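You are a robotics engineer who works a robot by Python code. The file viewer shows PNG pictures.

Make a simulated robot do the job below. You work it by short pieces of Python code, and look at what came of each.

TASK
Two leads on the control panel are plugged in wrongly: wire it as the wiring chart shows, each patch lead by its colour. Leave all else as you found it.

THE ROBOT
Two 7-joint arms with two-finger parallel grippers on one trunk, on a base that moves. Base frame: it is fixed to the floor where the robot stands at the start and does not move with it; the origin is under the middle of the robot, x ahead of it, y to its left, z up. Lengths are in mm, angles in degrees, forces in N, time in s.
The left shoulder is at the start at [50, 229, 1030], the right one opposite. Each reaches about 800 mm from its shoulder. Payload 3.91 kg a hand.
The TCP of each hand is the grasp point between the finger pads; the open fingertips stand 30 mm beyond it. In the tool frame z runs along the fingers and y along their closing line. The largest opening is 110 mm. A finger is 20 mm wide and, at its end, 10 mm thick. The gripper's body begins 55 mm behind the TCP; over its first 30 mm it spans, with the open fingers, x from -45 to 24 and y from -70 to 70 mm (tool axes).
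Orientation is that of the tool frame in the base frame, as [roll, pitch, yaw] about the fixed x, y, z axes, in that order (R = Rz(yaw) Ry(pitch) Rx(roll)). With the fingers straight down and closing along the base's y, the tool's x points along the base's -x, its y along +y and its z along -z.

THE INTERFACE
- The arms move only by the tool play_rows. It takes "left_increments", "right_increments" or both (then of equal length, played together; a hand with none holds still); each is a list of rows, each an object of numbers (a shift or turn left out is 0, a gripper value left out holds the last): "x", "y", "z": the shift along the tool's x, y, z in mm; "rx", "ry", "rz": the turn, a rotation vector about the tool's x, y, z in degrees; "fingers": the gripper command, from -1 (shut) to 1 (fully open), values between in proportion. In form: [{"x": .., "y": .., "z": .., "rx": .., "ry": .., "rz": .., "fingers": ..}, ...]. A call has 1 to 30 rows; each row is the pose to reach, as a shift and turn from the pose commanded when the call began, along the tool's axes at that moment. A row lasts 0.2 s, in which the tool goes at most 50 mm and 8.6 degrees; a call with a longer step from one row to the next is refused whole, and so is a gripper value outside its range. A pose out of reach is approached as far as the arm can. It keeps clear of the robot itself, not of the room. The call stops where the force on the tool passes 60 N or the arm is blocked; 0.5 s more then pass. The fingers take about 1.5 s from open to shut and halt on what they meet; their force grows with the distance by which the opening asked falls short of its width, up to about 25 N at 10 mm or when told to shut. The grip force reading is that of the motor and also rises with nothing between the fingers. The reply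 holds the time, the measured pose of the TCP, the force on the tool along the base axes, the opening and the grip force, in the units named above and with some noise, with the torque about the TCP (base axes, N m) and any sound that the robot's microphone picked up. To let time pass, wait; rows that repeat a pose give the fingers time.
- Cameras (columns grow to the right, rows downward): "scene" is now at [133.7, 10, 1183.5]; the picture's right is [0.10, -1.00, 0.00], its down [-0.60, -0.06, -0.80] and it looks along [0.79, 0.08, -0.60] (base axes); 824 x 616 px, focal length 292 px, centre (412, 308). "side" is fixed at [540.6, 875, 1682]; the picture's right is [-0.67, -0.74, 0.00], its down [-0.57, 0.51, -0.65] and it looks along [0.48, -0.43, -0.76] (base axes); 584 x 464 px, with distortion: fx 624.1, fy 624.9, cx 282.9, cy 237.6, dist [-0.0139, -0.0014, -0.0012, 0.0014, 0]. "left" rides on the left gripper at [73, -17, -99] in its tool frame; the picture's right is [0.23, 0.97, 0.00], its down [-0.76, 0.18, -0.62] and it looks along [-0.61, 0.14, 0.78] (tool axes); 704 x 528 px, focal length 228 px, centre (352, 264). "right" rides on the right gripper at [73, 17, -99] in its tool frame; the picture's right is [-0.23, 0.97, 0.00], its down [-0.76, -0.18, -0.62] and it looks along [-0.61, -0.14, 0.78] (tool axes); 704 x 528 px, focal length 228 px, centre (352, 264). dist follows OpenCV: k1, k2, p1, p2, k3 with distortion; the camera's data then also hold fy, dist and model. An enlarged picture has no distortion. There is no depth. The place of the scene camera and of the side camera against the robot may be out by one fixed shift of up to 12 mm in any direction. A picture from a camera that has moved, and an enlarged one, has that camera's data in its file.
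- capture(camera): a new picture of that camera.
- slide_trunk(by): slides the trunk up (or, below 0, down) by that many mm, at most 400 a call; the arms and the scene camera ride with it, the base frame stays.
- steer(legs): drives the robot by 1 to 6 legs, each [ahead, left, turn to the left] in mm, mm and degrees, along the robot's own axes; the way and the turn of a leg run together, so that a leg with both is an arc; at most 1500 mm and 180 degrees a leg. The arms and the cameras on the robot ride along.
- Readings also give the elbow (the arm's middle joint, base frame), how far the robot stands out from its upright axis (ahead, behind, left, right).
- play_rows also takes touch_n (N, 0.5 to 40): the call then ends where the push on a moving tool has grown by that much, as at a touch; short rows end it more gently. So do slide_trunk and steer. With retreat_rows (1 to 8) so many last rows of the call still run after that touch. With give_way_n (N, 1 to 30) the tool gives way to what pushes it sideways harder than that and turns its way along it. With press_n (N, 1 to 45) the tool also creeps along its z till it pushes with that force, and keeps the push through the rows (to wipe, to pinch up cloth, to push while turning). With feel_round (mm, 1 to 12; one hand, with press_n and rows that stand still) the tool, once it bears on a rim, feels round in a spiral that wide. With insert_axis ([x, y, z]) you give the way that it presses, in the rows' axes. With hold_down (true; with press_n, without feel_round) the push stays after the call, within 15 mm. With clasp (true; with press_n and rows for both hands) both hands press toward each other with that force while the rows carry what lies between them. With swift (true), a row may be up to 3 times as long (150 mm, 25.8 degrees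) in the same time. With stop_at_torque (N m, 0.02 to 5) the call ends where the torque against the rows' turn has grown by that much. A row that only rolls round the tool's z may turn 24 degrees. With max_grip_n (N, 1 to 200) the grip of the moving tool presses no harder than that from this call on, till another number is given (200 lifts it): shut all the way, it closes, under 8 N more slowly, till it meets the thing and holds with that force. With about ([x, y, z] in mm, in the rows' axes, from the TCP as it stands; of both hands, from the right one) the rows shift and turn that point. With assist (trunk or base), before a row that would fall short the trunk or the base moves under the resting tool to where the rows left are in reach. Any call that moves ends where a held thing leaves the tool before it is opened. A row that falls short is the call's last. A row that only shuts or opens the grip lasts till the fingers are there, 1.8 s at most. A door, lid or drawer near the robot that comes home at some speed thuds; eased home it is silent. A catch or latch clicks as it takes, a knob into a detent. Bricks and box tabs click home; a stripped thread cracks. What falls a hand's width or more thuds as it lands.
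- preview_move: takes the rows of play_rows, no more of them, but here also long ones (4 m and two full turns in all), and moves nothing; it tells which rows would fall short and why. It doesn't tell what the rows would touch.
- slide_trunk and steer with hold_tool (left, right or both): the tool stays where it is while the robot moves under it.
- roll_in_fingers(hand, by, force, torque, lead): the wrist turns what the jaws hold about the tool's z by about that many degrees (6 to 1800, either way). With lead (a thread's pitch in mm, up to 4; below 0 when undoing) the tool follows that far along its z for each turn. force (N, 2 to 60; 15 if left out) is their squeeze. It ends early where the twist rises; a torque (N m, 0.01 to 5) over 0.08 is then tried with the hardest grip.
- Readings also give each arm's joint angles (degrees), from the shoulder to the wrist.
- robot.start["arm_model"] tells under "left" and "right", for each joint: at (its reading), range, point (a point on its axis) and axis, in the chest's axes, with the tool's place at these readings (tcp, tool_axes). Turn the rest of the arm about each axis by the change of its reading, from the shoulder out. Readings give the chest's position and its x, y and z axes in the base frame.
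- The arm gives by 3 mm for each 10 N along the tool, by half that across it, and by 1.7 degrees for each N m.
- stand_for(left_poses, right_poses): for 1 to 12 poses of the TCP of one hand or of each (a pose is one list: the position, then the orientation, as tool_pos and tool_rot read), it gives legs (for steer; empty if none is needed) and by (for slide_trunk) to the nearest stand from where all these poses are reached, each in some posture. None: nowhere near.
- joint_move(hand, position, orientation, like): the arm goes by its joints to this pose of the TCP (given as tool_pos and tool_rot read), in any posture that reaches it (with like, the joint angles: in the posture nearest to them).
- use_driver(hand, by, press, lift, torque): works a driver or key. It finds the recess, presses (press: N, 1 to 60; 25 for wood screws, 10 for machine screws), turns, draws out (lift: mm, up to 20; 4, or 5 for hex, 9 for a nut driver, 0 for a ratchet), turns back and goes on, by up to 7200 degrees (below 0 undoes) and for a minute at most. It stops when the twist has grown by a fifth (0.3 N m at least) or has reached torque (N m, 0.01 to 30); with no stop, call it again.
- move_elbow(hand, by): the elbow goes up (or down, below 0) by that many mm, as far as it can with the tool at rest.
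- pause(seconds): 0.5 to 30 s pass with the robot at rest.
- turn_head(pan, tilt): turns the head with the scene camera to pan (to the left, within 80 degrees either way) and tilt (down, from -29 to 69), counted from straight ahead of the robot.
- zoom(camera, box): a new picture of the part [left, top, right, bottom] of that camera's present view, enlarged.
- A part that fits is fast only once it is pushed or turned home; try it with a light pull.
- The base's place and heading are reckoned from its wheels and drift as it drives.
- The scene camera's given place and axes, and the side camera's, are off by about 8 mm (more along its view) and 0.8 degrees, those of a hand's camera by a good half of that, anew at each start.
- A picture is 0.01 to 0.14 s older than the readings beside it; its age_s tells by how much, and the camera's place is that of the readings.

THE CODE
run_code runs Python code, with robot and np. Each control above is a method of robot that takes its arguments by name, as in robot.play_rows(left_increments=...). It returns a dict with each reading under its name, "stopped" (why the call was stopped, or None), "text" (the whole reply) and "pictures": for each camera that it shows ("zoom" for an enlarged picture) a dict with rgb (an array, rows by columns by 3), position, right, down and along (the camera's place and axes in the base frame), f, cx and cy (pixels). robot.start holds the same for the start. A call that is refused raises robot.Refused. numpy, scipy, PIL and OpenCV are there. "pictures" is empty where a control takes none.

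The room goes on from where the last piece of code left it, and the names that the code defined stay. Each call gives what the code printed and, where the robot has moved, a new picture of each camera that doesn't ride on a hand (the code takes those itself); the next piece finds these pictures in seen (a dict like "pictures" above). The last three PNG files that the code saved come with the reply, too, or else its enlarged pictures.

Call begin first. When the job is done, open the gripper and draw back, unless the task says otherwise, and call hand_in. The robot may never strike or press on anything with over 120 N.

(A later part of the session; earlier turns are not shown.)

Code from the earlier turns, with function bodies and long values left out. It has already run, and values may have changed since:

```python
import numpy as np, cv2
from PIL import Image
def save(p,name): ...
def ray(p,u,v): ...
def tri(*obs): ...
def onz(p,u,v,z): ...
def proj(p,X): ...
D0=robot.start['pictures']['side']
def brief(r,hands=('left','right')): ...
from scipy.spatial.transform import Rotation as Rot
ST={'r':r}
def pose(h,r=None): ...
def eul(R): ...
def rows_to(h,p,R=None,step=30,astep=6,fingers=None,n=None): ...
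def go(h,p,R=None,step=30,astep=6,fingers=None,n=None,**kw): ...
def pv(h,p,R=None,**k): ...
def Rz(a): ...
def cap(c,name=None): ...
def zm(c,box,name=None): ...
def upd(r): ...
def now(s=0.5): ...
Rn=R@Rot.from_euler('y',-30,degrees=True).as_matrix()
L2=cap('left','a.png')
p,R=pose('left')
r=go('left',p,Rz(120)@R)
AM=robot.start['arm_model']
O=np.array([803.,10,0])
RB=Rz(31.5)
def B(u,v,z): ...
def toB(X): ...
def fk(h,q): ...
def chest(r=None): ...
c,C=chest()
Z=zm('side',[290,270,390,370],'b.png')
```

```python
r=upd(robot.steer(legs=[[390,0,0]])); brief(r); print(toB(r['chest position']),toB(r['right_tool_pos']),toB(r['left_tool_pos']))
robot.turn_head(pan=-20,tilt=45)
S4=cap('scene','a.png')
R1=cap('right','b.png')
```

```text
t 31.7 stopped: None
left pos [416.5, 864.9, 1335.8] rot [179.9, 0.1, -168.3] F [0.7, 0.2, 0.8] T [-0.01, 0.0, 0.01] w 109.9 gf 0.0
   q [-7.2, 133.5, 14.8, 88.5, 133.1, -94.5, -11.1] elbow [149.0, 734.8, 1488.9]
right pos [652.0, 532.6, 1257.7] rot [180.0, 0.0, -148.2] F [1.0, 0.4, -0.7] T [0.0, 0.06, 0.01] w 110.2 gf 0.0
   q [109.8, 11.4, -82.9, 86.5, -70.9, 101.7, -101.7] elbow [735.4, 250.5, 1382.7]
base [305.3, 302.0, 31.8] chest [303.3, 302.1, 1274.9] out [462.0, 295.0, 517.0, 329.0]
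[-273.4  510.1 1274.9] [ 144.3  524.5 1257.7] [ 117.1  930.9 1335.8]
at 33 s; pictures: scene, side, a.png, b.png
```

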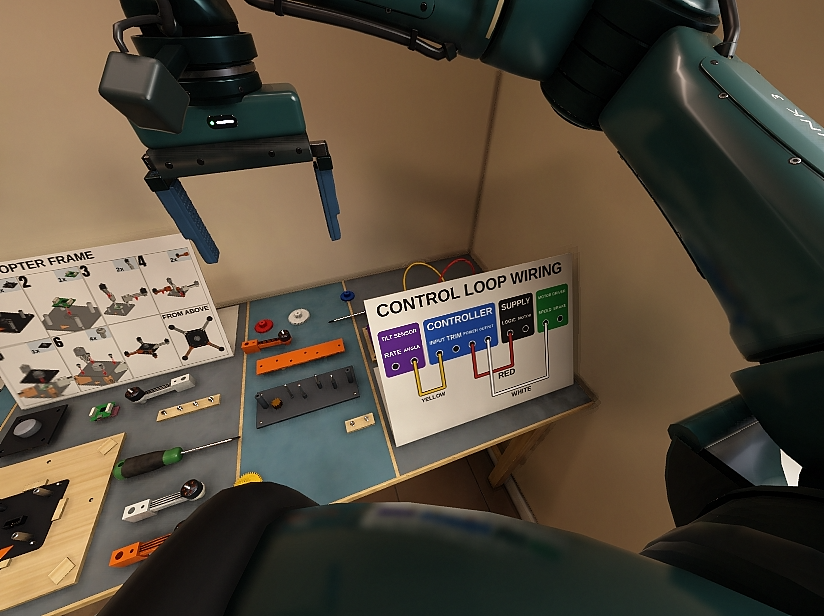

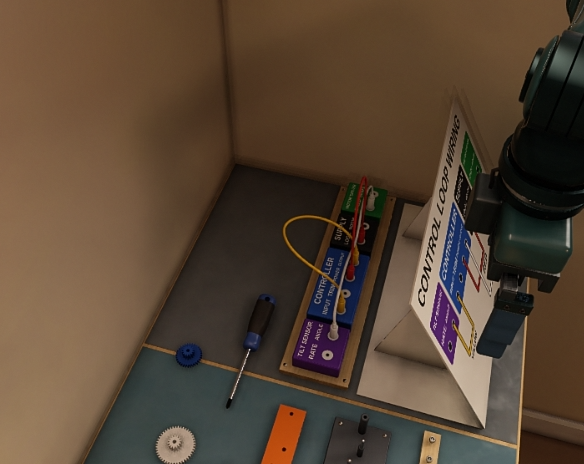

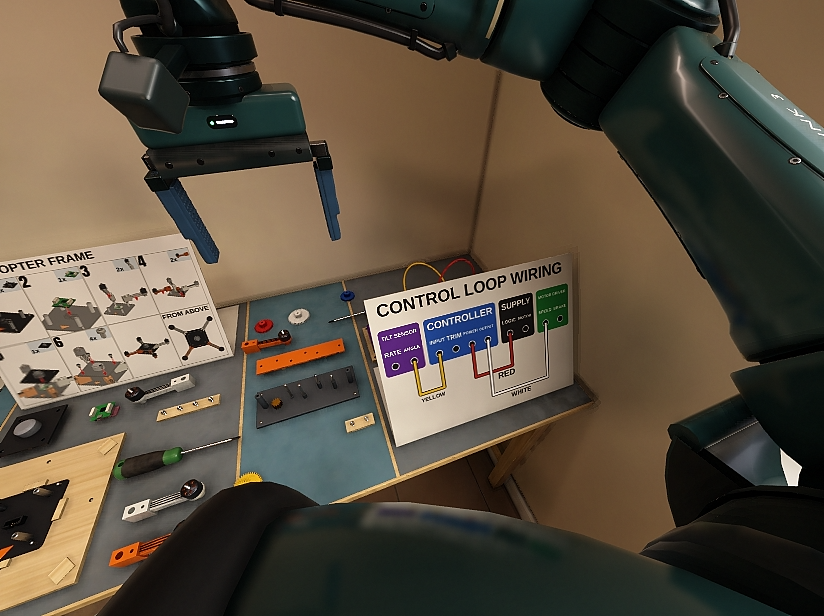

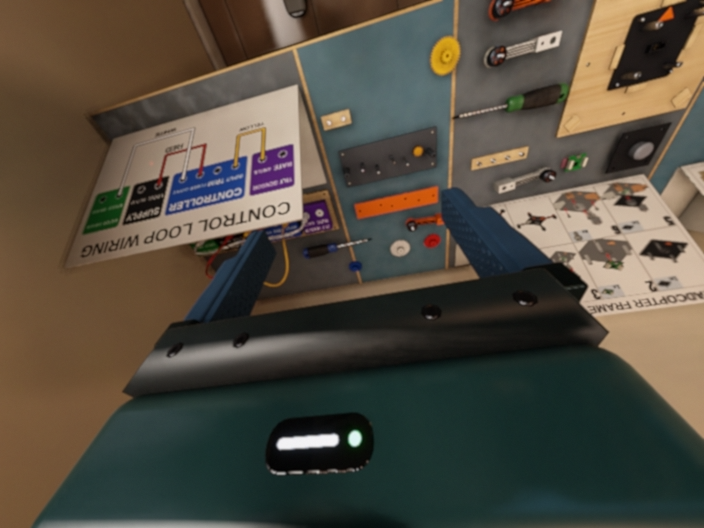

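```python
from scipy.optimize import least_squares
def rodr(a,t):
    K=np.array([[0,-a[2],a[1]],[a[2],0,-a[0]],[-a[1],a[0],0]]);return np.eye(3)+np.sin(t)*K+(1-np.cos(t))*K@K
AX={h:[np.array(a)/np.linalg.norm(a) for a in AM[h]['axis']] for h in AM}
PT={h:np.array(AM[h]['point']) for h in AM}
def fkj(h,q):
    m=AM[h]; Rm=np.eye(3); t=np.zeros(3); pts=[];axs=[]
    for i in range(7):
        a=AX[h][i];c=PT[h][i]
        pts.append(Rm@c+t);axs.append(Rm@a)
        Ri=rodr(a,np.radians(q[i]-m['at'][i]))
        t=t+Rm@(c-Ri@c); Rm=Rm@Ri
    return Rm@np.array(m['tcp'])+t, Rm@np.array(m['tool_axes']).T, np.array(pts),np.array(axs)
def ik(h,p,R,q0,it=60):
    q=np.array(q0,float);lim=np.array(AM[h]['range'])
    for k in range(it):
        t,Rm,pts,axs=fkj(h,q)
        e=np.r_[p-t,200*Rot.from_matrix(R@Rm.T).as_rotvec()]
        if np.linalg.norm(e)<0.3: return q,pts
        J=np.vstack([np.cross(axs,t-pts).T,200*axs.T])
        dq=np.degrees(J.T@np.linalg.solve(J@J.T+100*np.eye(6),e))
        dq*=min(1,25/np.abs(dq).max())
        q=np.clip(q+dq,lim[:,0],lim[:,1])
    return None,None
def Rtilt(th,cam='under',yaw=0):
    # bench axes; hand leans back (wrist at larger u), closing along v
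    s,c=np.sin(np.radians(th)),np.cos(np.radians(th))
    z=np.array([-s,0,-c]); x=np.array([c,0,-s]) if cam=='under' else np.array([-c,0,s])
    return Rz(yaw)@np.column_stack([x,np.cross(z,x),z])
def segd(a,b,c,d):
    s=np.linspace(0,1,25)[:,None];P=a+(b-a)*s;Q=c+(d-c)*np.linspace(0,1,45)[:,None]
    return np.sqrt(((P[:,None]-Q[None])**2).sum(-1)).min()
CT=(np.array([203,0,1078.]),np.array([203,430,1078.]))
rng=np.random.default_rng(0)
def sols(h,st,p,R,n=14):
    c=np.array([st[0],st[1],st[3] if len(st)>3 else 1275.]);C=Rz(st[2]);lim=np.array(AM[h]['range']);out=[]
    for k in range(n):
        q0=np.clip(np.array([80,50,-40,60,0,50,0])*([1]*7 if h=='right' else [1,1,-1,1,1,1,1])+rng.normal(size=7)*[30,30,40,20,80,60,80],lim[:,0]+5,lim[:,1]-5)
        q,pts=ik(h,C.T@(p-c),C.T@R,q0)
        if q is None: continue
        P=c+pts@C.T
        out.append((min((q-lim[:,0]).min(),(lim[:,1]-q).min()),segd(P[3],P[5],*CT),q,P[3]))
    return out
import time;t0=time.time()
for st in [(-200,500,0),(-210,480,30),(-230,450,45),(-240,430,60),(-260,420,80)]:
    for th in (0,35,50):
        res=[]
        for v in (218,398):
            o=sols('right',st,np.array([298,v,875.]),Rtilt(th))
            o=[a for a in o if a[1]>70]
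            if o: a=max(o,key=lambda a:a[0]); res.append((round(a[0]),round(a[1]),a[2].round().tolist(),a[3].round().tolist()))
            else: res.append(None)
        print(st,th,res)
print(time.time()-t0)
```

```text
(-200, 500, 0) 0 [None, (5, 73, [94.0, 8.0, -142.0, 74.0, 114.0, -43.0, -126.0], [159.0, 241.0, 1280.0])]
(-200, 500, 0) 35 [None, None]
(-200, 500, 0) 50 [None, None]
(-210, 480, 30) 0 [(12, 88, [93.0, 6.0, 135.0, 101.0, 97.0, 45.0, -79.0], [237.0, 421.0, 1278.0]), (30, 81, [80.0, 60.0, -117.0, 101.0, -104.0, 56.0, 76.0], [220.0, 163.0, 1236.0])]
(-210, 480, 30) 35 [(33, 99, [68.0, 68.0, -108.0, 68.0, -66.0, 82.0, 22.0], [192.0, 124.0, 1219.0]), (29, 92, [63.0, 50.0, -94.0, 68.0, -71.0, 86.0, 43.0], [226.0, 208.0, 1178.0])]
(-210, 480, 30) 50 [(12, 110, [74.0, 53.0, -135.0, 47.0, -41.0, 93.0, 7.0], [229.0, 194.0, 1207.0]), (20, 98, [69.0, 39.0, -113.0, 47.0, -49.0, 95.0, 29.0], [240.0, 268.0, 1176.0])]
(-230, 450, 45) 0 [(40, 79, [31.0, 101.0, -85.0, 104.0, 86.0, -36.0, -129.0], [173.0, 93.0, 1308.0]), (38, 77, [36.0, 78.0, -70.0, 106.0, -110.0, 62.0, 76.0], [217.0, 149.0, 1213.0])]
(-230, 450, 45) 35 [(39, 119, [59.0, 84.0, -107.0, 73.0, -60.0, 76.0, 20.0], [212.0, 135.0, 1244.0]), (34, 109, [52.0, 67.0, -85.0, 75.0, -69.0, 81.0, 44.0], [242.0, 205.0, 1192.0])]
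(-230, 450, 45) 50 [(21, 106, [46.0, 74.0, -95.0, 54.0, -55.0, 94.0, 12.0], [227.0, 171.0, 1201.0]), (17, 87, [48.0, 58.0, -78.0, 56.0, 116.0, -98.0, -145.0], [243.0, 242.0, 1157.0])]
(-240, 430, 60) 0 [(37, 89, [19.0, 110.0, -96.0, 105.0, -72.0, 14.0, 40.0], [227.0, 183.0, 1355.0]), (33, 89, [63.0, 96.0, -109.0, 111.0, 73.0, -47.0, -99.0], [244.0, 190.0, 1276.0])]
(-240, 430, 60) 35 [(51, 149, [21.0, 96.0, -90.0, 75.0, -38.0, 64.0, 6.0], [250.0, 200.0, 1286.0]), (45, 144, [51.0, 85.0, -96.0, 81.0, -56.0, 70.0, 38.0], [267.0, 237.0, 1243.0])]
(-240, 430, 60) 50 [(30, 140, [28.0, 85.0, -98.0, 57.0, -35.0, 85.0, 2.0], [259.0, 221.0, 1234.0]), (30, 141, [53.0, 76.0, -103.0, 64.0, -42.0, 85.0, 27.0], [276.0, 275.0, 1214.0])]
(-260, 420, 80) 0 [(6, 79, [70.0, 135.0, -141.0, 95.0, 111.0, -26.0, -160.0], [162.0, 188.0, 1331.0]), (35, 94, [-6.0, 111.0, -81.0, 109.0, -53.0, 3.0, 46.0], [269.0, 391.0, 1364.0])]
(-260, 420, 80) 35 [(25, 154, [4.0, 90.0, -122.0, 63.0, 19.0, 64.0, -33.0], [278.0, 366.0, 1258.0]), (32, 161, [42.0, 100.0, -115.0, 78.0, -26.0, 59.0, 13.0], [273.0, 347.0, 1295.0])]
(-260, 420, 80) 50 [(13, 121, [3.0, 76.0, -134.0, 41.0, 26.0, 89.0, -32.0], [266.0, 369.0, 1188.0]), (36, 158, [25.0, 89.0, -105.0, 61.0, -14.0, 79.0, 4.0], [280.0, 382.0, 1249.0])]
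10.176397800445557
at 33 s; pictures: none, as the robot has not moved
```

```python
Cc=Rz(31.7); cc=np.array([-25.4,96.4,0])
def onplane(p,u,v,ah):
    o,d=ray(p,u,v);o=Cc.T@(o-cc);d=Cc.T@d
    return (o+d*(ah-o[0])/d[0]).round()
print(Z.keys())
def zz(u,v): # zoom pixel -> L2 pixel
    s=290/528; return 360+(u-352)*s,185+(v-264)*s
for n,(u,v) in dict(lhipout=(236,322),lhipc=(255,295),pelvisL=(243,345),pelvisR=(372,395),rhip=(385,385),rthigh=(397,290),lknee=(305,150),rknee=(415,245),waist=(310,405),lfoot=(362,40),rfoot=(410,122)).items():
    print(n,[onplane(L2,*zz(u,v),ah).tolist() for ah in (-50,0,60,120)])
```

```text
dict_keys(['position', 'right', 'down', 'along', 'f', 'cx', 'cy', 'age_s', 'rgb'])
lhipout [[-50.0, 184.0, 944.0], [0.0, 215.0, 984.0], [60.0, 251.0, 1033.0], [120.0, 287.0, 1082.0]]
lhipc [[-50.0, 159.0, 862.0], [0.0, 191.0, 910.0], [60.0, 231.0, 967.0], [120.0, 270.0, 1025.0]]
pelvisL [[-50.0, 159.0, 978.0], [0.0, 192.0, 1016.0], [60.0, 231.0, 1061.0], [120.0, 270.0, 1106.0]]
pelvisR [[-50.0, -249.0, 886.0], [0.0, -179.0, 932.0], [60.0, -96.0, 987.0], [120.0, -12.0, 1042.0]]
rhip [[-50.0, -306.0, 827.0], [0.0, -231.0, 878.0], [60.0, -142.0, 940.0], [120.0, -52.0, 1001.0]]
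rthigh [[-50.0, -344.0, 461.0], [0.0, -266.0, 545.0], [60.0, -172.0, 646.0], [120.0, -79.0, 748.0]]
lknee [[-50.0, 115.0, 353.0], [0.0, 151.0, 447.0], [60.0, 195.0, 560.0], [120.0, 239.0, 673.0]]
rknee [[-50.0, -452.0, 164.0], [0.0, -364.0, 275.0], [60.0, -258.0, 408.0], [120.0, -153.0, 542.0]]
waist [[-50.0, -32.0, 1013.0], [0.0, 18.0, 1048.0], [60.0, 78.0, 1089.0], [120.0, 138.0, 1130.0]]
lfoot [[-50.0, -32.0, -489.0], [0.0, 18.0, -318.0], [60.0, 78.0, -114.0], [120.0, 138.0, 90.0]]
rfoot [[-50.0, -386.0, -501.0], [0.0, -304.0, -329.0], [60.0, -206.0, -124.0], [120.0, -107.0, 82.0]]
at 33 s; pictures: none, as the robot has not moved
```

```python
def goto_stance(u,v,hd):
    x,y,h=ST['r']['robot x, y, heading']
    d=Rz(-h)@(B(u,v,0)-np.array([x,y,0]))
    return upd(robot.steer(legs=[[float(d[0]),float(d[1]),0]]))
r=upd(robot.steer(legs=[[0,0,58]])); print(r['stopped'],toB(r['chest position']))
r=goto_stance(-255,455,58); brief(r); print(toB(r['chest position']),toB(r['right_tool_pos']),toB(r['right_elbow']))
robot.turn_head(pan=-70,tilt=40)
R1=cap('right','b.png')
```

```text
None [-273.3  510.2 1274.9]
t 37.5 stopped: None
left pos [-70.4, 655.8, 1336.0] rot [180.0, 0.1, -109.7] F [0.1, -0.7, 0.1] T [-0.01, 0.02, 0.02] w 109.9 gf 0.1
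   q [-7.2, 133.5, 14.8, 88.5, 133.1, -94.5, -11.1] elbow [-101.2, 358.6, 1486.6]
right pos [336.9, 683.6, 1258.4] rot [-180.0, 0.0, -89.5] F [0.3, 0.3, -0.9] T [0.02, 0.0, 0.02] w 110.2 gf 0.1
   q [109.8, 11.4, -82.9, 86.5, -70.9, 101.7, -101.7] elbow [618.9, 607.7, 1383.5]
base [348.3, 265.4, 90.6] chest [351.4, 266.3, 1275.4] out [461.0, 295.0, 516.0, 330.0]
[-251.1  454.5 1275.4] [ -45.5  817.9 1258.4] [ 155.3  605.8 1383.5]
at 39 s; pictures: scene, side, b.png
```

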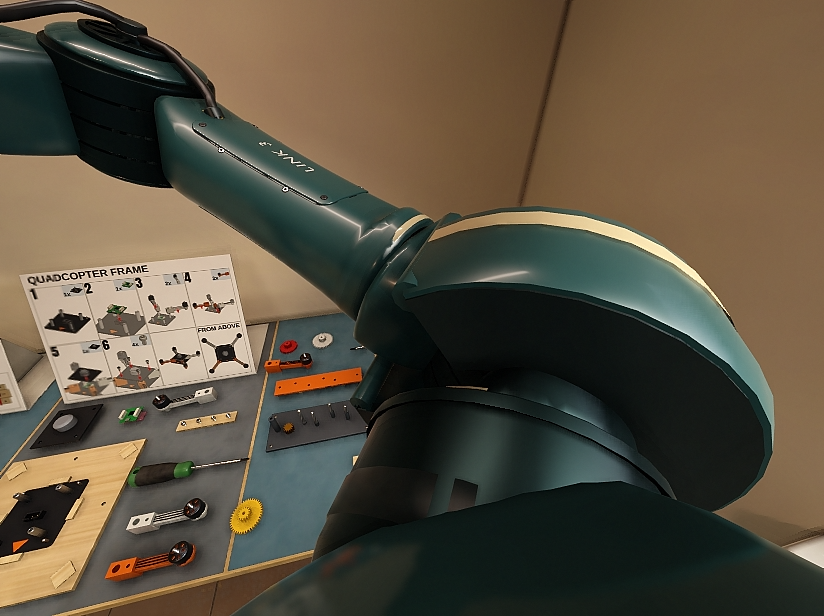

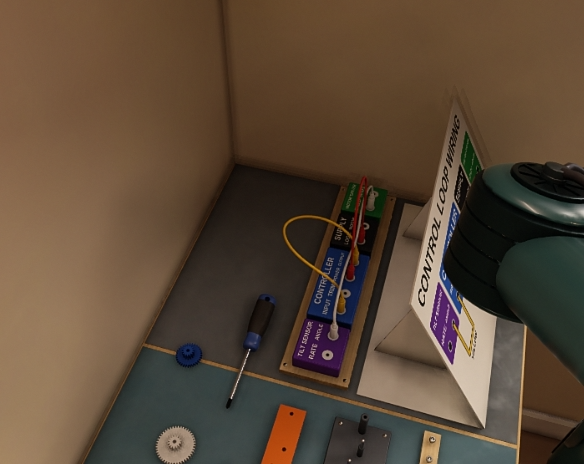

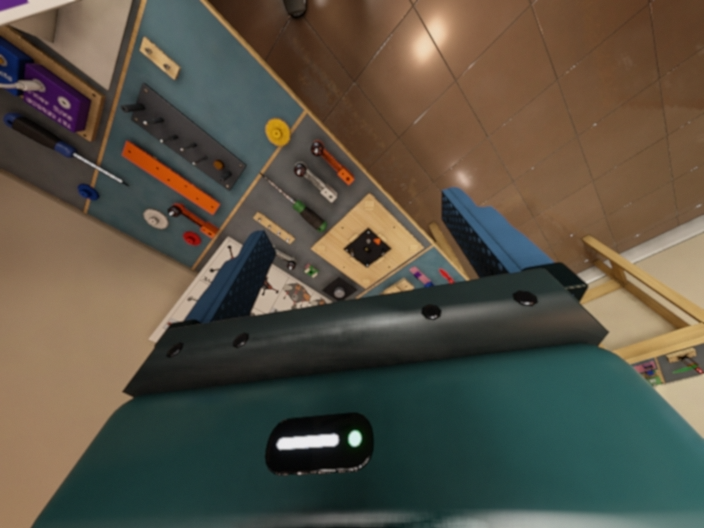

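```python
def Rb(th=0,yaw=0,cam='under'): return RB@Rtilt(th,cam,yaw)
def info(r=None):
    r=r or ST['r']; c,C=chest(r); t,Rm,pts,_=fkj('right',r['right_joint angles']); P=np.array([toB(c+C@x) for x in pts])
    p,R=pose('right',r); RR=RB.T@R
    print('t',r['time'],'stop:',r['stopped'],'| tcp',toB(p),'z',RR[:,2].round(3),'y',RR[:,1].round(3),'\n  F',(RB.T@np.array(r['right_wrist_force'])).round(1),'T',(RB.T@np.array(r['right_wrist_torque'])).round(2),'w',r['right_grip_width'],'gf',r['right_finger_force'],
      '\n  q',r['right_joint angles'],'elbow',P[3],'wrist',P[5],'chart clr',round(min(segd(P[3],P[5],*CT),segd(P[1],P[3],*CT),segd(P[5],toB(p),*CT))),'chestz',r['chest position'][2])
print(pv('right',B(220,660,1220),Rb(0,130)))
r=go('right',B(220,660,1220),Rb(0,130)); info()
print(pv('right',B(370,420,1170),Rb(0,0)))
```

```text
every row is in reach
t 43.4 stop: None | tcp [ 219.1  659.7 1220.2] z [-0.004  0.005 -1.   ] y [0.768 0.64  0.   ] 
  F [-0.3  0.4  0.8] T [ 0.   -0.01  0.01] w 110.2 gf 0.1 
  q [114.3, 61.9, -95.0, 106.1, -74.1, 102.3, -25.3] elbow [ 273.9  371.5 1339.5] wrist [ 220.   658.8 1410. ] chart clr 241 chestz 1273.7
every row is in reach
at 43 s; pictures: scene, side
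```

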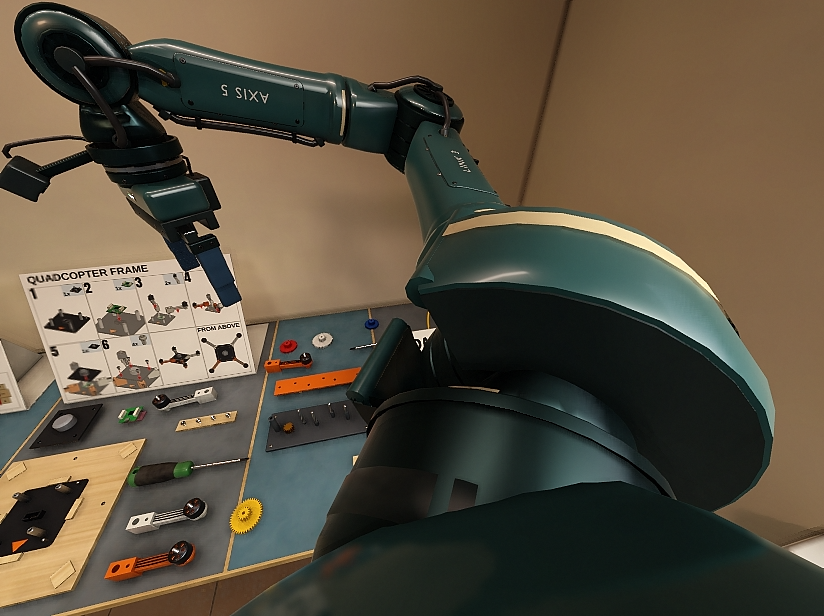

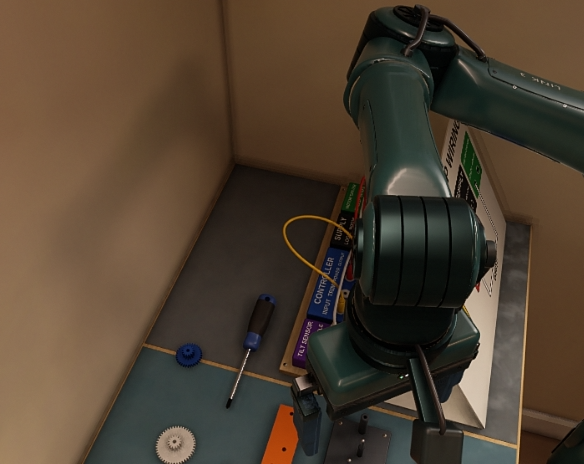

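```python
r=go('right',B(370,420,1170),Rb(0,0)); info()
R2=cap('right','a.png')
def zat(c,X,half,name=None,pic=None):
    p=pic or cap(c); u,v=proj(p,X); H,W=p['rgb'].shape[:2]
    hx=half; hy=half*H/W
    u=min(max(u,hx),W-hx); v=min(max(v,hy),H-hy)
    return zm(c,[u-hx,v-hy,u+hx,v+hy],name)
Z2=zat('right',B(310,250,890),130,'b.png',R2)
```

```text
t 48.2 stop: None | tcp [ 370.9  421.2 1172.8] z [ 0.002 -0.002 -1.   ] y [ 0.002 -1.     0.002] 
  F [0.3 0.2 0.1] T [-0.03 -0.02 -0.01] w 110.2 gf 0.0 
  q [111.4, 101.5, -90.5, 102.7, -89.8, 111.0, 60.1] elbow [ 213.6  187.1 1255.3] wrist [ 370.   420.5 1362.5] chart clr 178 chestz 1270.8
at 48 s; pictures: scene, side, a.png, b.png
```

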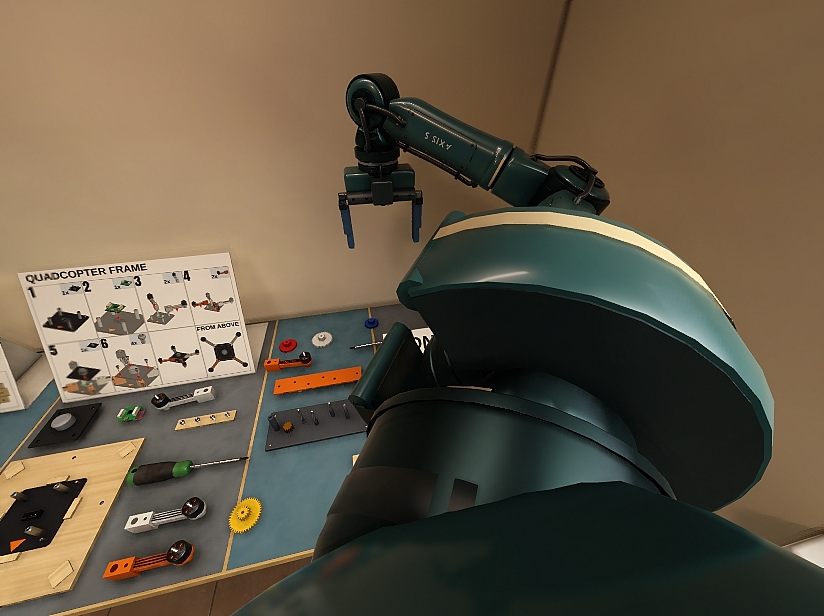

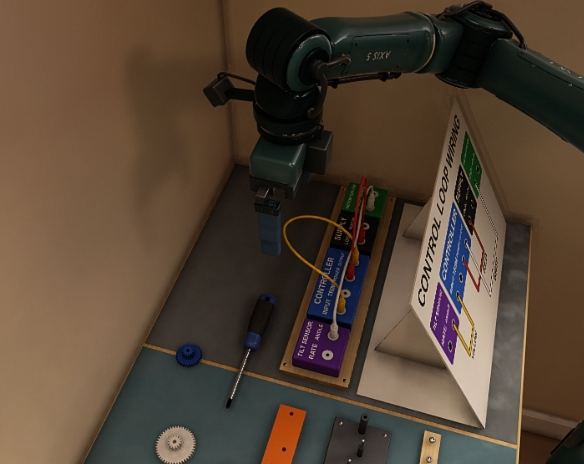

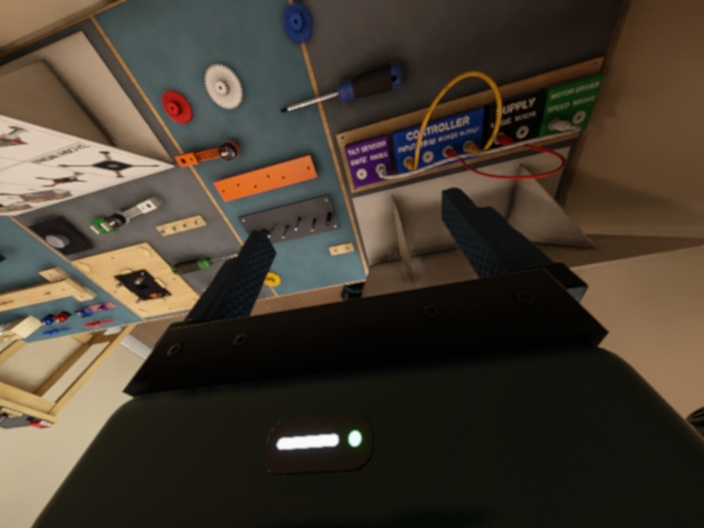

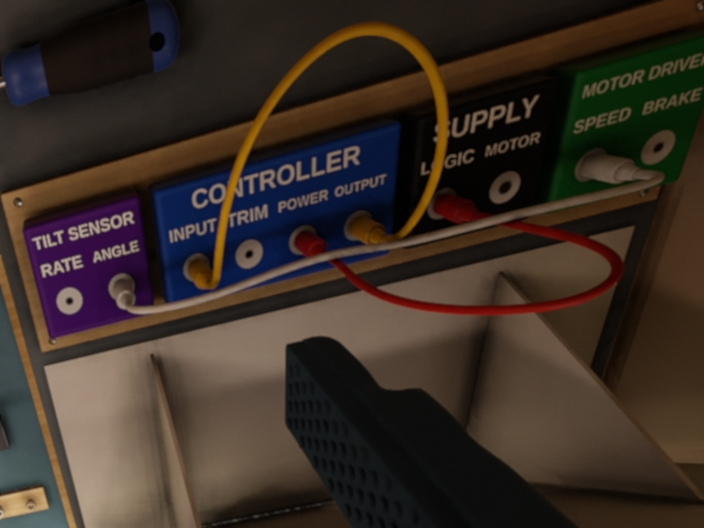

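```python
print(pv('right',B(400,290,1080),Rb(20,0)))
r=go('right',B(400,290,1080),Rb(20,0)); info()
R3=cap('right','a.png')
Z3a=zat('right',B(300,380,870),60,'b.png',R3)
Z3b=zat('right',B(300,225,880),60,'c.png',R3)
```

```text
every row is in reach
t 49.9 stop: None | tcp [ 400.7  287.8 1079.9] z [-0.34  -0.005 -0.94 ] y [ 0.005 -1.     0.003] 
  F [ 0.1 -0.4  0. ] T [-0.   -0.04  0.01] w 110.2 gf 0.1 
  q [93.5, 107.2, -94.6, 77.0, -81.1, 106.1, 29.8] elbow [ 192.4  162.5 1266.2] wrist [ 464.9  289.5 1258.5] chart clr 188 chestz 1272.3
at 50 s; pictures: scene, side, a.png, b.png, c.png
```

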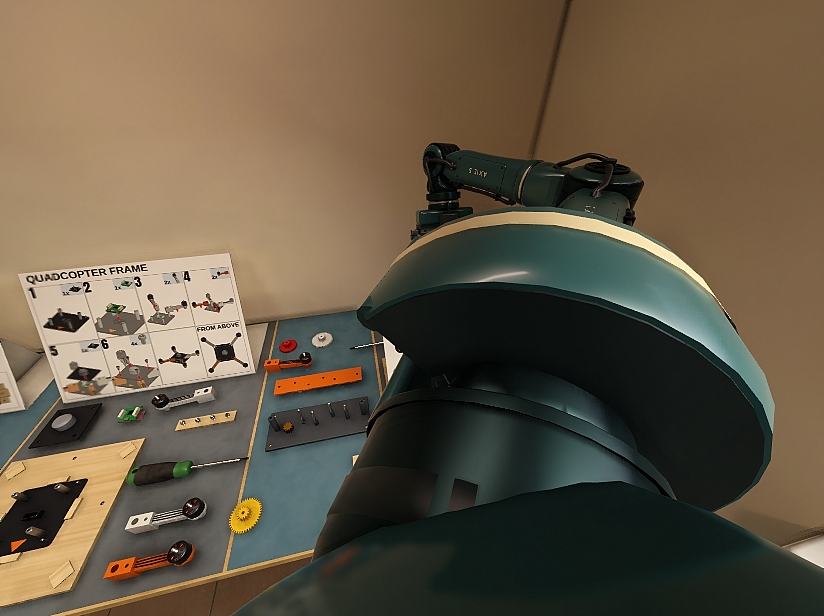

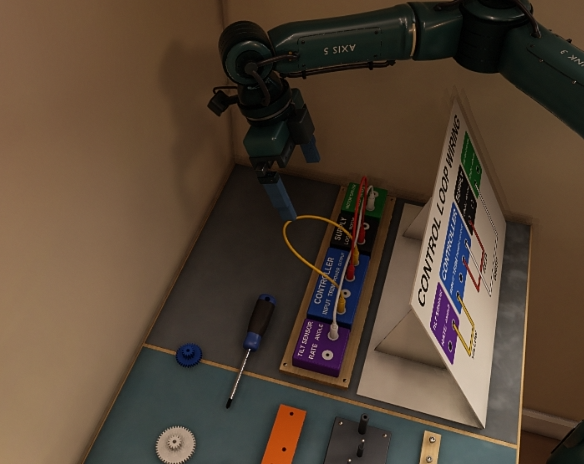

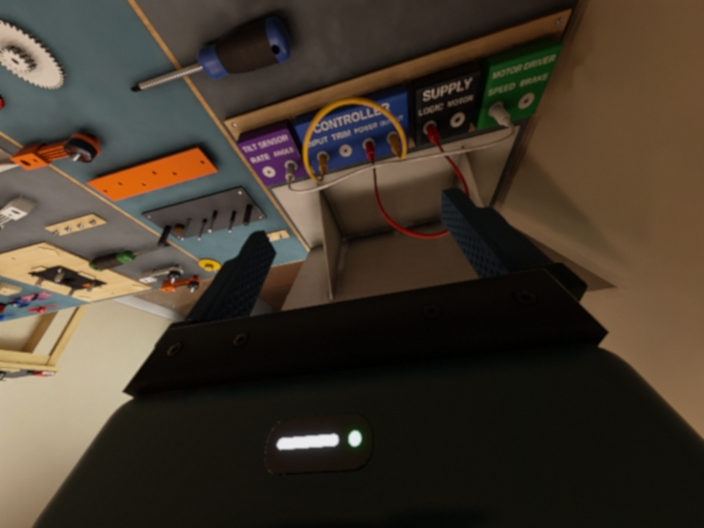

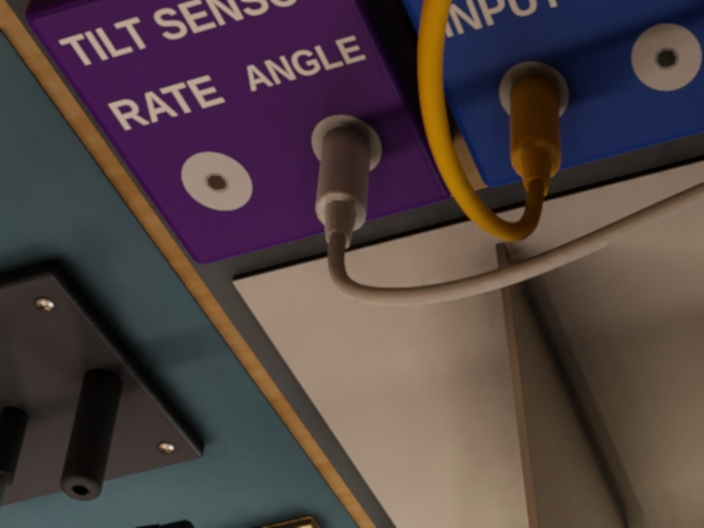

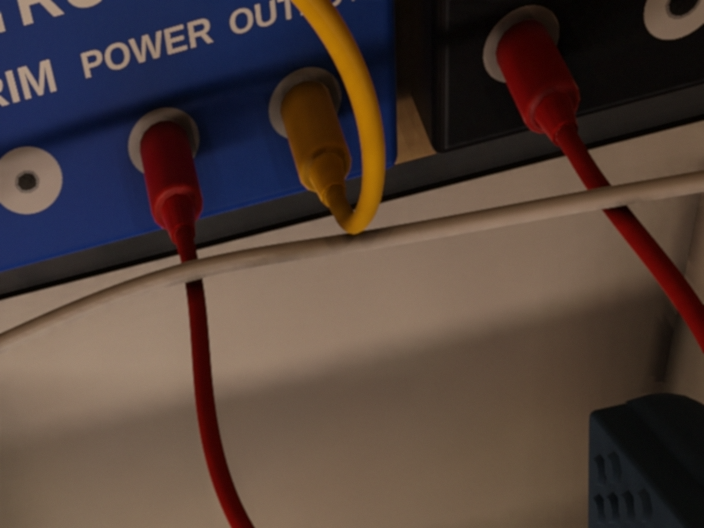

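```python
a=tri((Z2,69,300),(Z3a,217,182)); b=tri((Z2,249,254),(Z3a,667,58),(Z3b,28,181))
print(toB(a[0]),a[1],toB(b[0]),b[1])
rate0,trim0=toB(a[0]),toB(b[0])
ex=(trim0-rate0)/np.linalg.norm(trim0-rate0); print(ex,np.linalg.norm(trim0-rate0))
VIEWS=[]
def view(tag):
    r=now(); p,R=pose('right'); P=cap('right')
    zs=[zat('right',B(*X),50,None,P) for X in ([298,385,850],[298,265,850],[298,110,850])]
    VIEWS.append(dict(tag=tag,p=p,R=R,P=P,zs=zs))
    return np.hstack([cv2.resize(z['rgb'],(469,352)) for z in zs])
o=[view('a')]
for tag,X,th,yaw in [('b',(340,380,1090),0,0),('c',(370,220,1100),10,30),('d',(370,430,1020),25,-20)]:
    t=pv('right',B(*X),Rb(th,yaw)); print(t)
    if t.startswith('every'):
        go('right',B(*X),Rb(th,yaw)); info(); o.append(view(tag))
Image.fromarray(np.vstack(o)).save('a.png')
```

```text
[312.5 414.8 839.5] [0.9, 0.9] [314.7 295.2 839.7] [0.7, 0.3, 0.4]
[ 0.01839151 -0.99982946  0.00167196] 119.6203995980619
every row is in reach
t 51.7 stop: None | tcp [ 338.2  381.7 1090.8] z [-0.    -0.002 -1.   ] y [-0.003 -1.     0.002] 
  F [ 0.4 -0.3  1. ] T [-0.03 -0.01  0.  ] w 110.2 gf 0.1 
  q [95.3, 114.0, -91.9, 113.4, -90.8, 93.6, 58.6] elbow [ 166.2  137.1 1263.5] wrist [ 340.3  381.6 1281.9] chart clr 136 chestz 1274.3
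every row is in reach
t 53.8 stop: None | tcp [ 370.   220.1 1099.5] z [-0.153 -0.083 -0.985] y [ 0.502 -0.865 -0.005] 
  F [-0.5  0.7  0.1] T [-0.   -0.02 -0.03] w 110.2 gf 0.0 
  q [84.5, 122.7, -86.2, 91.9, -87.1, 99.1, -2.0] elbow [ 124.6  110.8 1290.2] wrist [ 398.3  235.1 1286.5] chart clr 168 chestz 1274.5
every row is in reach
t 56.5 stop: None | tcp [ 371.2  428.3 1018. ] z [-0.4    0.142 -0.906] y [-0.343 -0.939  0.005] 
  F [-0.3 -0.2 -0.1] T [-0.01 -0.03  0.01] w 110.2 gf 0.0 
  q [79.7, 95.8, -95.6, 83.0, -64.3, 85.8, 61.8] elbow [ 229.7  210.5 1270.1] wrist [ 446.1  403.5 1190.6] chart clr 179 chestz 1270.0
at 57 s; pictures: scene, side, a.png
```

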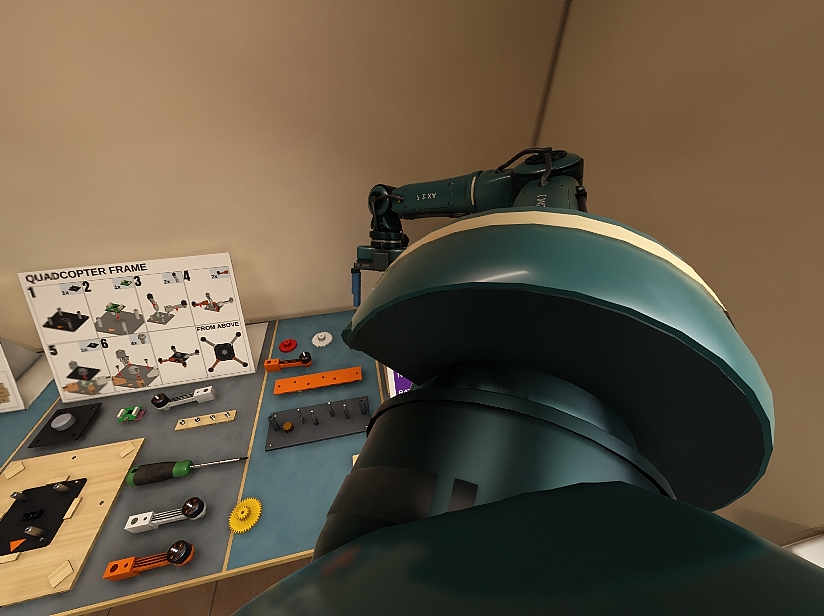

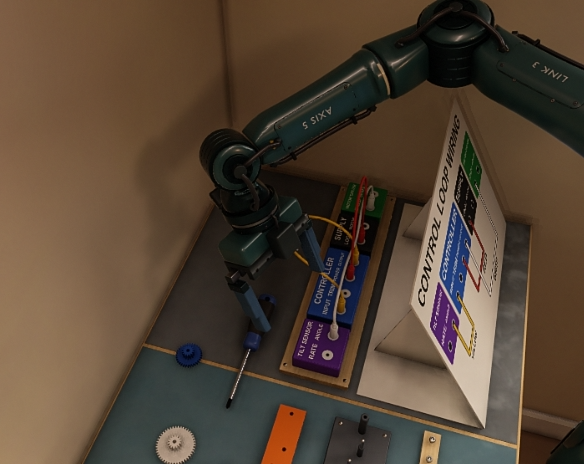

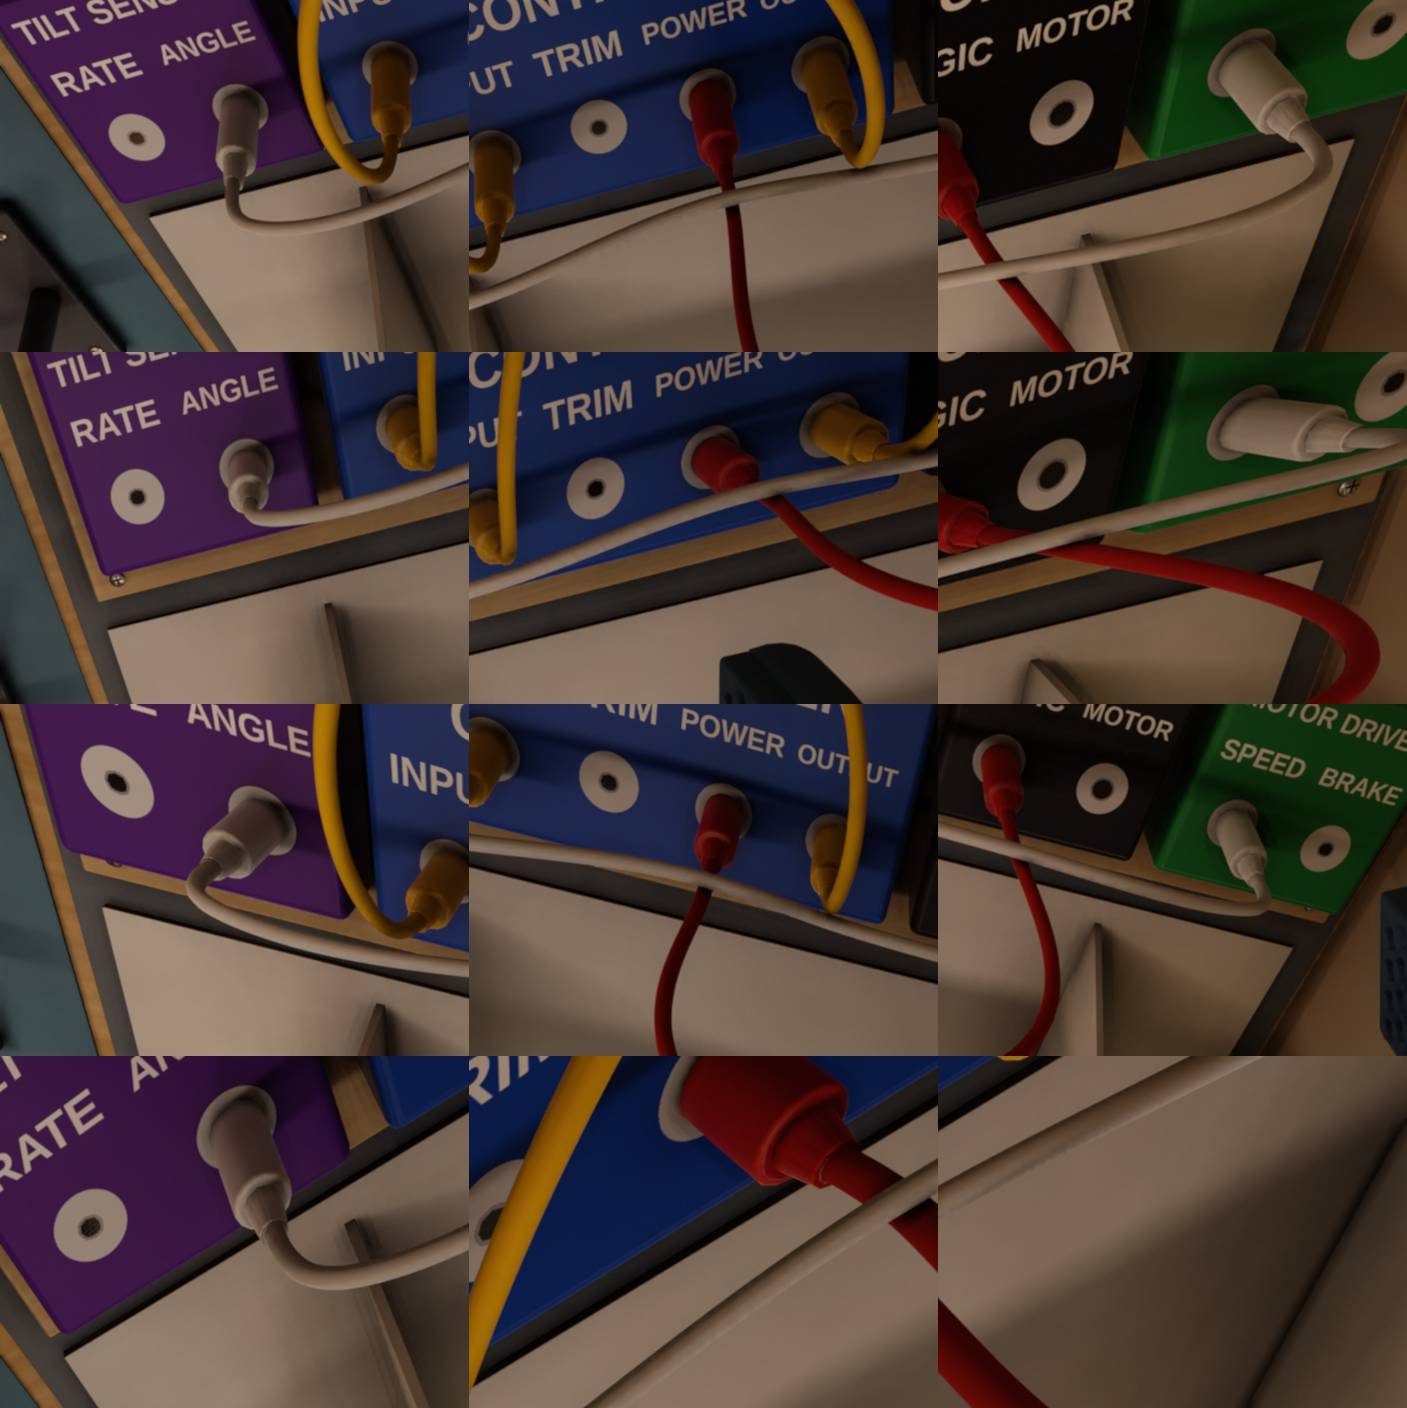

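```python
from scipy import ndimage as ndi
def ring(z,u,v,show=None):
    im=z['rgb'].astype(float); g=im.min(2)
    u,v=int(u),int(v); R_=75
    y0,x0=max(0,v-R_),max(0,u-R_); s=g[y0:v+R_,x0:u+R_]
    yy,xx=np.mgrid[:s.shape[0],:s.shape[1]]; rr=np.hypot(yy+y0-v,xx+x0-u)
    hi=np.median(s[(rr>20)&(rr<28)]); lo=np.percentile(s,20)
    m=ndi.binary_fill_holes(ndi.gaussian_filter(s,1)>(hi+lo)/2); l,n=ndi.label(m); mm=l==l[v-y0,u-x0]
    cs,_=cv2.findContours(mm.astype(np.uint8),cv2.RETR_EXTERNAL,cv2.CHAIN_APPROX_NONE)
    (cx,cy),(a,b),an=cv2.fitEllipse(max(cs,key=len))
    return cx+x0+.5,cy+y0+.5,a,b
k=1.5
raw={'rate':[(0,0,137,137),(1,0,138,497),(2,0,117,782),(3,0,91,1225)],
     'trim':[(0,1,599,127),(1,1,596,488),(2,1,609,782)],
     'motor':[(0,2,1062,113),(1,2,1052,474),(2,2,1103,789)],
     'brake':[(2,2,1326,849)]}
OBS=[]
for n,l in raw.items():
    for i,j,u,v in l:
        z=VIEWS[i]['zs'][j]; e=ring(z,(u-469*j)*k,(v-352*i)*k); print(n,i,np.round(e,1),((u-469*j)*k,(v-352*i)*k))
        if n!='brake': OBS.append((n,i,z,e[0],e[1]))
for n in ('rate','trim','motor'):
    X,res=tri(*[(o[2],o[3],o[4]) for o in OBS if o[0]==n]); print(n,toB(X),res)
def corr(z,Rt,x):
    dR=Rt@Rot.from_rotvec(np.radians(x[3:6])).as_matrix()@Rt.T
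    o=dict(z); o['position']=z['position']+Rt@x[:3]
    for kk in ('right','down','along'): o[kk]=dR@z[kk]
    return o
names=['rate','trim','motor']
def resid(x):
    out=[]
    for n,i,z,u,v in OBS:
        X=x[6+3*names.index(n):][:3]; o,d=ray(corr(z,VIEWS[i]['R'],x),u,v); e=X-o; out+=list((e-d*(e@d))/0.5)
    return np.r_[out,x[:3]/3,x[3:6]/0.35]
x0=np.r_[np.zeros(6),B(312,415,840),B(314,295,840),B(316,140,840)]
s=least_squares(resid,x0); CAL=s.x[:6]; print(CAL.round(2),np.abs(s.fun).max())
print(np.sqrt(np.diag(np.linalg.inv(s.jac.T@s.jac))).round(2))
for i,n in enumerate(names): print(n,toB(s.x[6+3*i:][:3]))
```

```text
rate 0 [205.5 206.1  65.   88.2] (205.5, 205.5)
rate 1 [206.6 217.   79.   83.6] (207.0, 217.5)
rate 2 [176.3 116.5  79.7 132. ] (175.5, 117.0)
rate 3 [135.9 254.  100.8 117.7] (136.5, 253.5)
trim 0 [195.5 191.4  78.   85.5] (195.0, 190.5)
trim 1 [190.3 205.6  80.4  96.9] (190.5, 204.0)
trim 2 [210.3 118.4  79.4  99.5] (210.0, 117.0)
motor 0 [185.7 169.5  73.8 113.9] (186.0, 169.5)
motor 1 [170.8 184.3  78.3 126.4] (171.0, 183.0)
motor 2 [246.4 127.8  71.2  80.4] (247.5, 127.5)
brake 2 [581.7 217.4  60.6  81.7] (582.0, 217.5)
rate [313.  413.2 840.8] [1.6, 0.6, 2.0, 0.8]
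trim [315.1 294.8 840.2] [1.6, 0.6, 1.7]
motor [318.7 142.7 840.7] [1.5, 1.0, 1.5]
[-3.26  0.59  0.38  0.12 -0.38  0.06] 1.0876537578666639
[1.77 1.78 1.61 0.2  0.24 0.24 1.62 1.39 1.88 1.69 1.21 1.99 1.82 1.61
 2.07]
rate [306.2 414.5 838.3]
trim [308.4 294.2 838. ]
motor [311.4 140.1 837.4]
at 57 s; pictures: none, as the robot has not moved
```

```python
RATE=s.x[6:9].copy(); MOT=s.x[12:15].copy()
es=MOT-RATE; es[2]=0; es/=np.linalg.norm(es); eu=np.array([-es[1],es[0],0]); ez=np.array([0,0,1.])
RATE[2]=838.0
SK=dict(rate=0,angle=34,input=86,trim=120,power=154,output=188,logic=240,motor=274,speed=326,brake=360)
def Pn(s_,du=0,dz=0):
    if isinstance(s_,str): s_=SK[s_]
    return RATE+es*s_+eu*du+ez*dz
def toP(X): d=np.array(X)-RATE; return np.array([d@es,d@eu,d[2]]).round(1)
RP=np.column_stack([eu,-es,ez]); print(np.degrees(np.arctan2(eu[1],eu[0])))
def Rp(th=45,yaw=0): return RP@Rtilt(th,'under',yaw)
def circ(im,z,c,r,col=(0,255,0),n=24):
    pts=np.array([proj(z,c+r*(np.cos(a)*es+np.sin(a)*eu)) for a in np.linspace(0,2*np.pi,n)])
    cv2.polylines(im,[np.round((pts-.5)*8).astype(np.int32)],True,col,1,cv2.LINE_AA,3)
o=[]
for i,j in [(0,0),(0,1),(2,0),(3,0)]:
    z=corr(VIEWS[i]['zs'][j],VIEWS[i]['R'],CAL); im=np.clip(z['rgb']*1.6,0,255).astype(np.uint8)
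    for n in SK:
        circ(im,z,Pn(n),9,(0,255,255))
        if n in('angle','input','power','output'): circ(im,z,Pn(n,0,26),6); circ(im,z,Pn(n,0,38),3,(255,0,255))
    o.append(im)
Image.fromarray(np.vstack([np.hstack(o[:2]),np.hstack(o[2:])])).save('a.png')
```

```text
32.59231170120687
at 57 s; pictures: a.png
```

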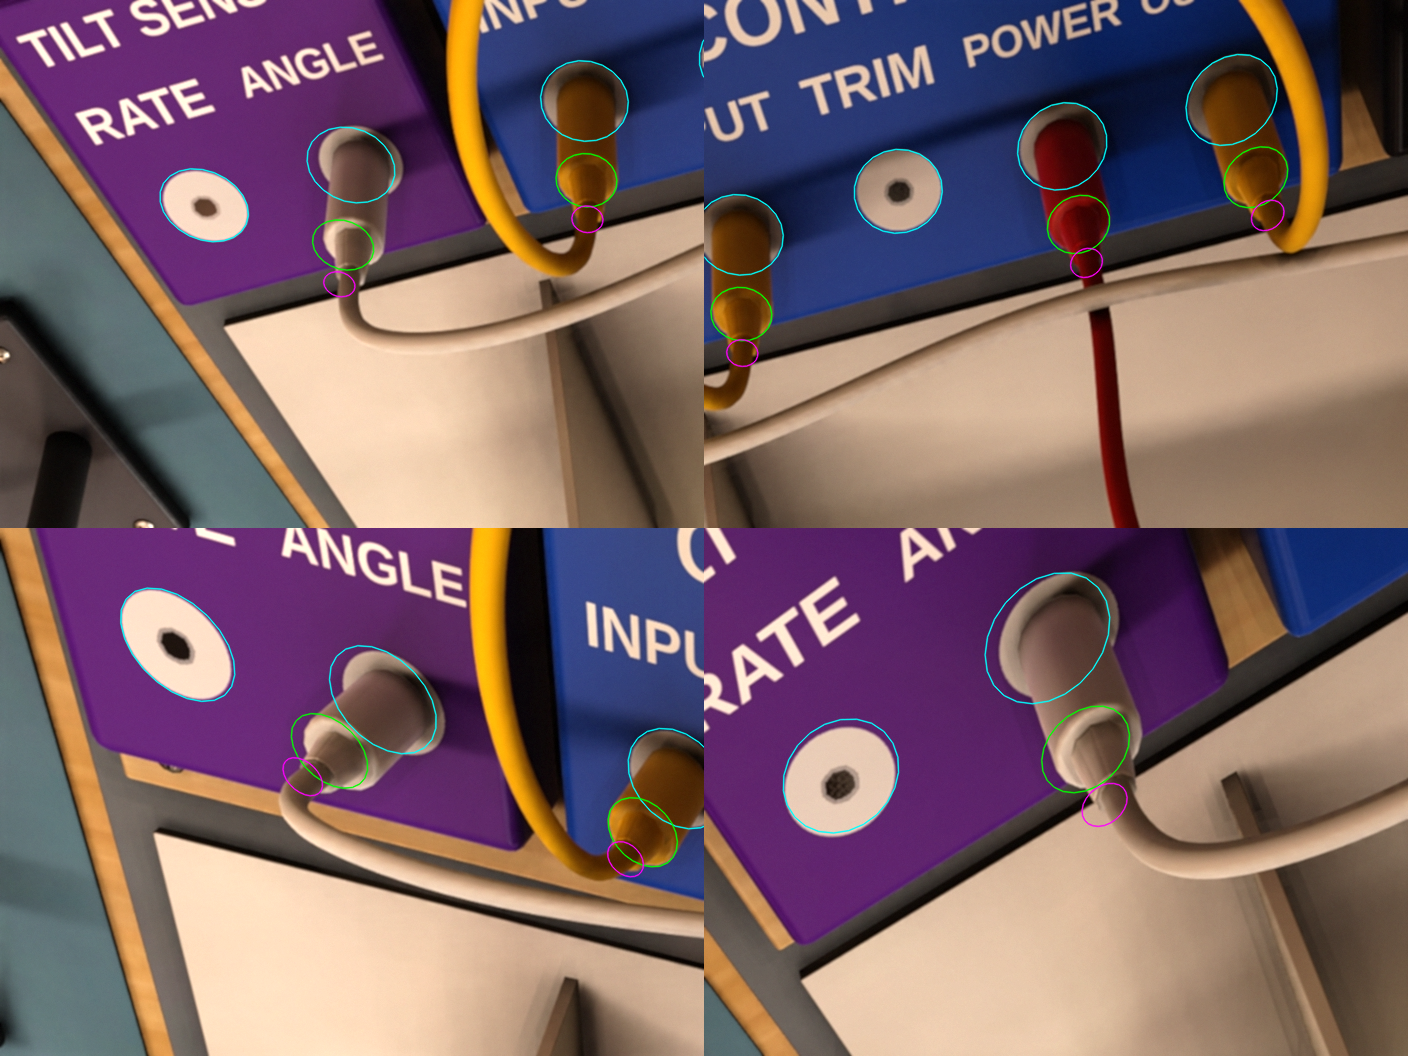

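```python
SK['angle']=36
def fg(w): return float(-1+2*w/110)
RG=Rp(45); ZG=RG[:,2]
def T(s_,du=0,dz=0):  # TCP for plug seated at socket s_, shifted
    return Pn(s_,du,18+dz)-20*ZG
def pinfo(r=None):
    r=r or ST['r']; p,R=pose('right',r); RR=RP.T@R
    c,C=chest(r); t,Rm,pts,_=fkj('right',r['right_joint angles']); P=np.array([toB(c+C@x) for x in pts])
    F=np.array(r['right_wrist_force']);Tq=np.array(r['right_wrist_torque'])
    err=Rot.from_matrix(R@RG.T).as_rotvec(degrees=True)
    print('t',r['time'],'stop:',r['stopped'],'| plug base(s,u,z)',toP(p+20*R[:,2]-18*ez),'rot err(s,u,z)',np.round([err@es,err@eu,err[2]],1),'F',np.round([F@es,F@eu,F[2]],1),'T',np.round([Tq@es,Tq@eu,Tq[2]],2),'w',r['right_grip_width'],'gf',r['right_finger_force'],
      '\n   q',r['right_joint angles'],'elbow',P[3],'wrist',P[5],'chart clr',round(min(segd(P[3],P[5],*CT),segd(P[1],P[3],*CT))))
    for kk in r:
        if 'sound' in kk or 'heard' in kk: print('   ',kk,r[kk])
print(onz(corr(VIEWS[1]['P'],VIEWS[1]['R'],CAL),352,10,800), [toB(onz(D0,u,v,800)) for u,v in [(235,165),(145,345)]])
for X in [T('angle',20,120),T('angle'),T('trim'),T('output'),T('output',25,60),T('trim',20,100)]:
    print(pv('right',X,RG))
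r=go('right',T('angle',20,120),RG,fingers=fg(26),step=20,astep=4); r=now(1); pinfo()
A=cap('right','a.png'); Za=zat('right',Pn('angle',10,70),110,'b.png',A)
```

```text
[1022.2  552.1  800. ] [array([589.6,  -2.3, 800. ]), array([589.7, 439.2, 800. ])]
every row is in reach
every row is in reach
every row is in reach
every row is in reach
every row is in reach
every row is in reach
t 59.9 stop: None | plug base(s,u,z) [ 33.8  21.8 120.4] rot err(s,u,z) [ 0.2  0.2 -0.1] F [ 0.   0.2 -0.2] T [ 0.02  0.03 -0.01] w 25.6 gf 0.1 
   q [72.4, 89.0, -101.5, 68.9, -54.4, 100.6, 31.4] elbow [ 246.6  240.3 1258.7] wrist [ 475.1  383.3 1125.4] chart clr 178
at 60 s; pictures: scene, side, a.png, b.png
```

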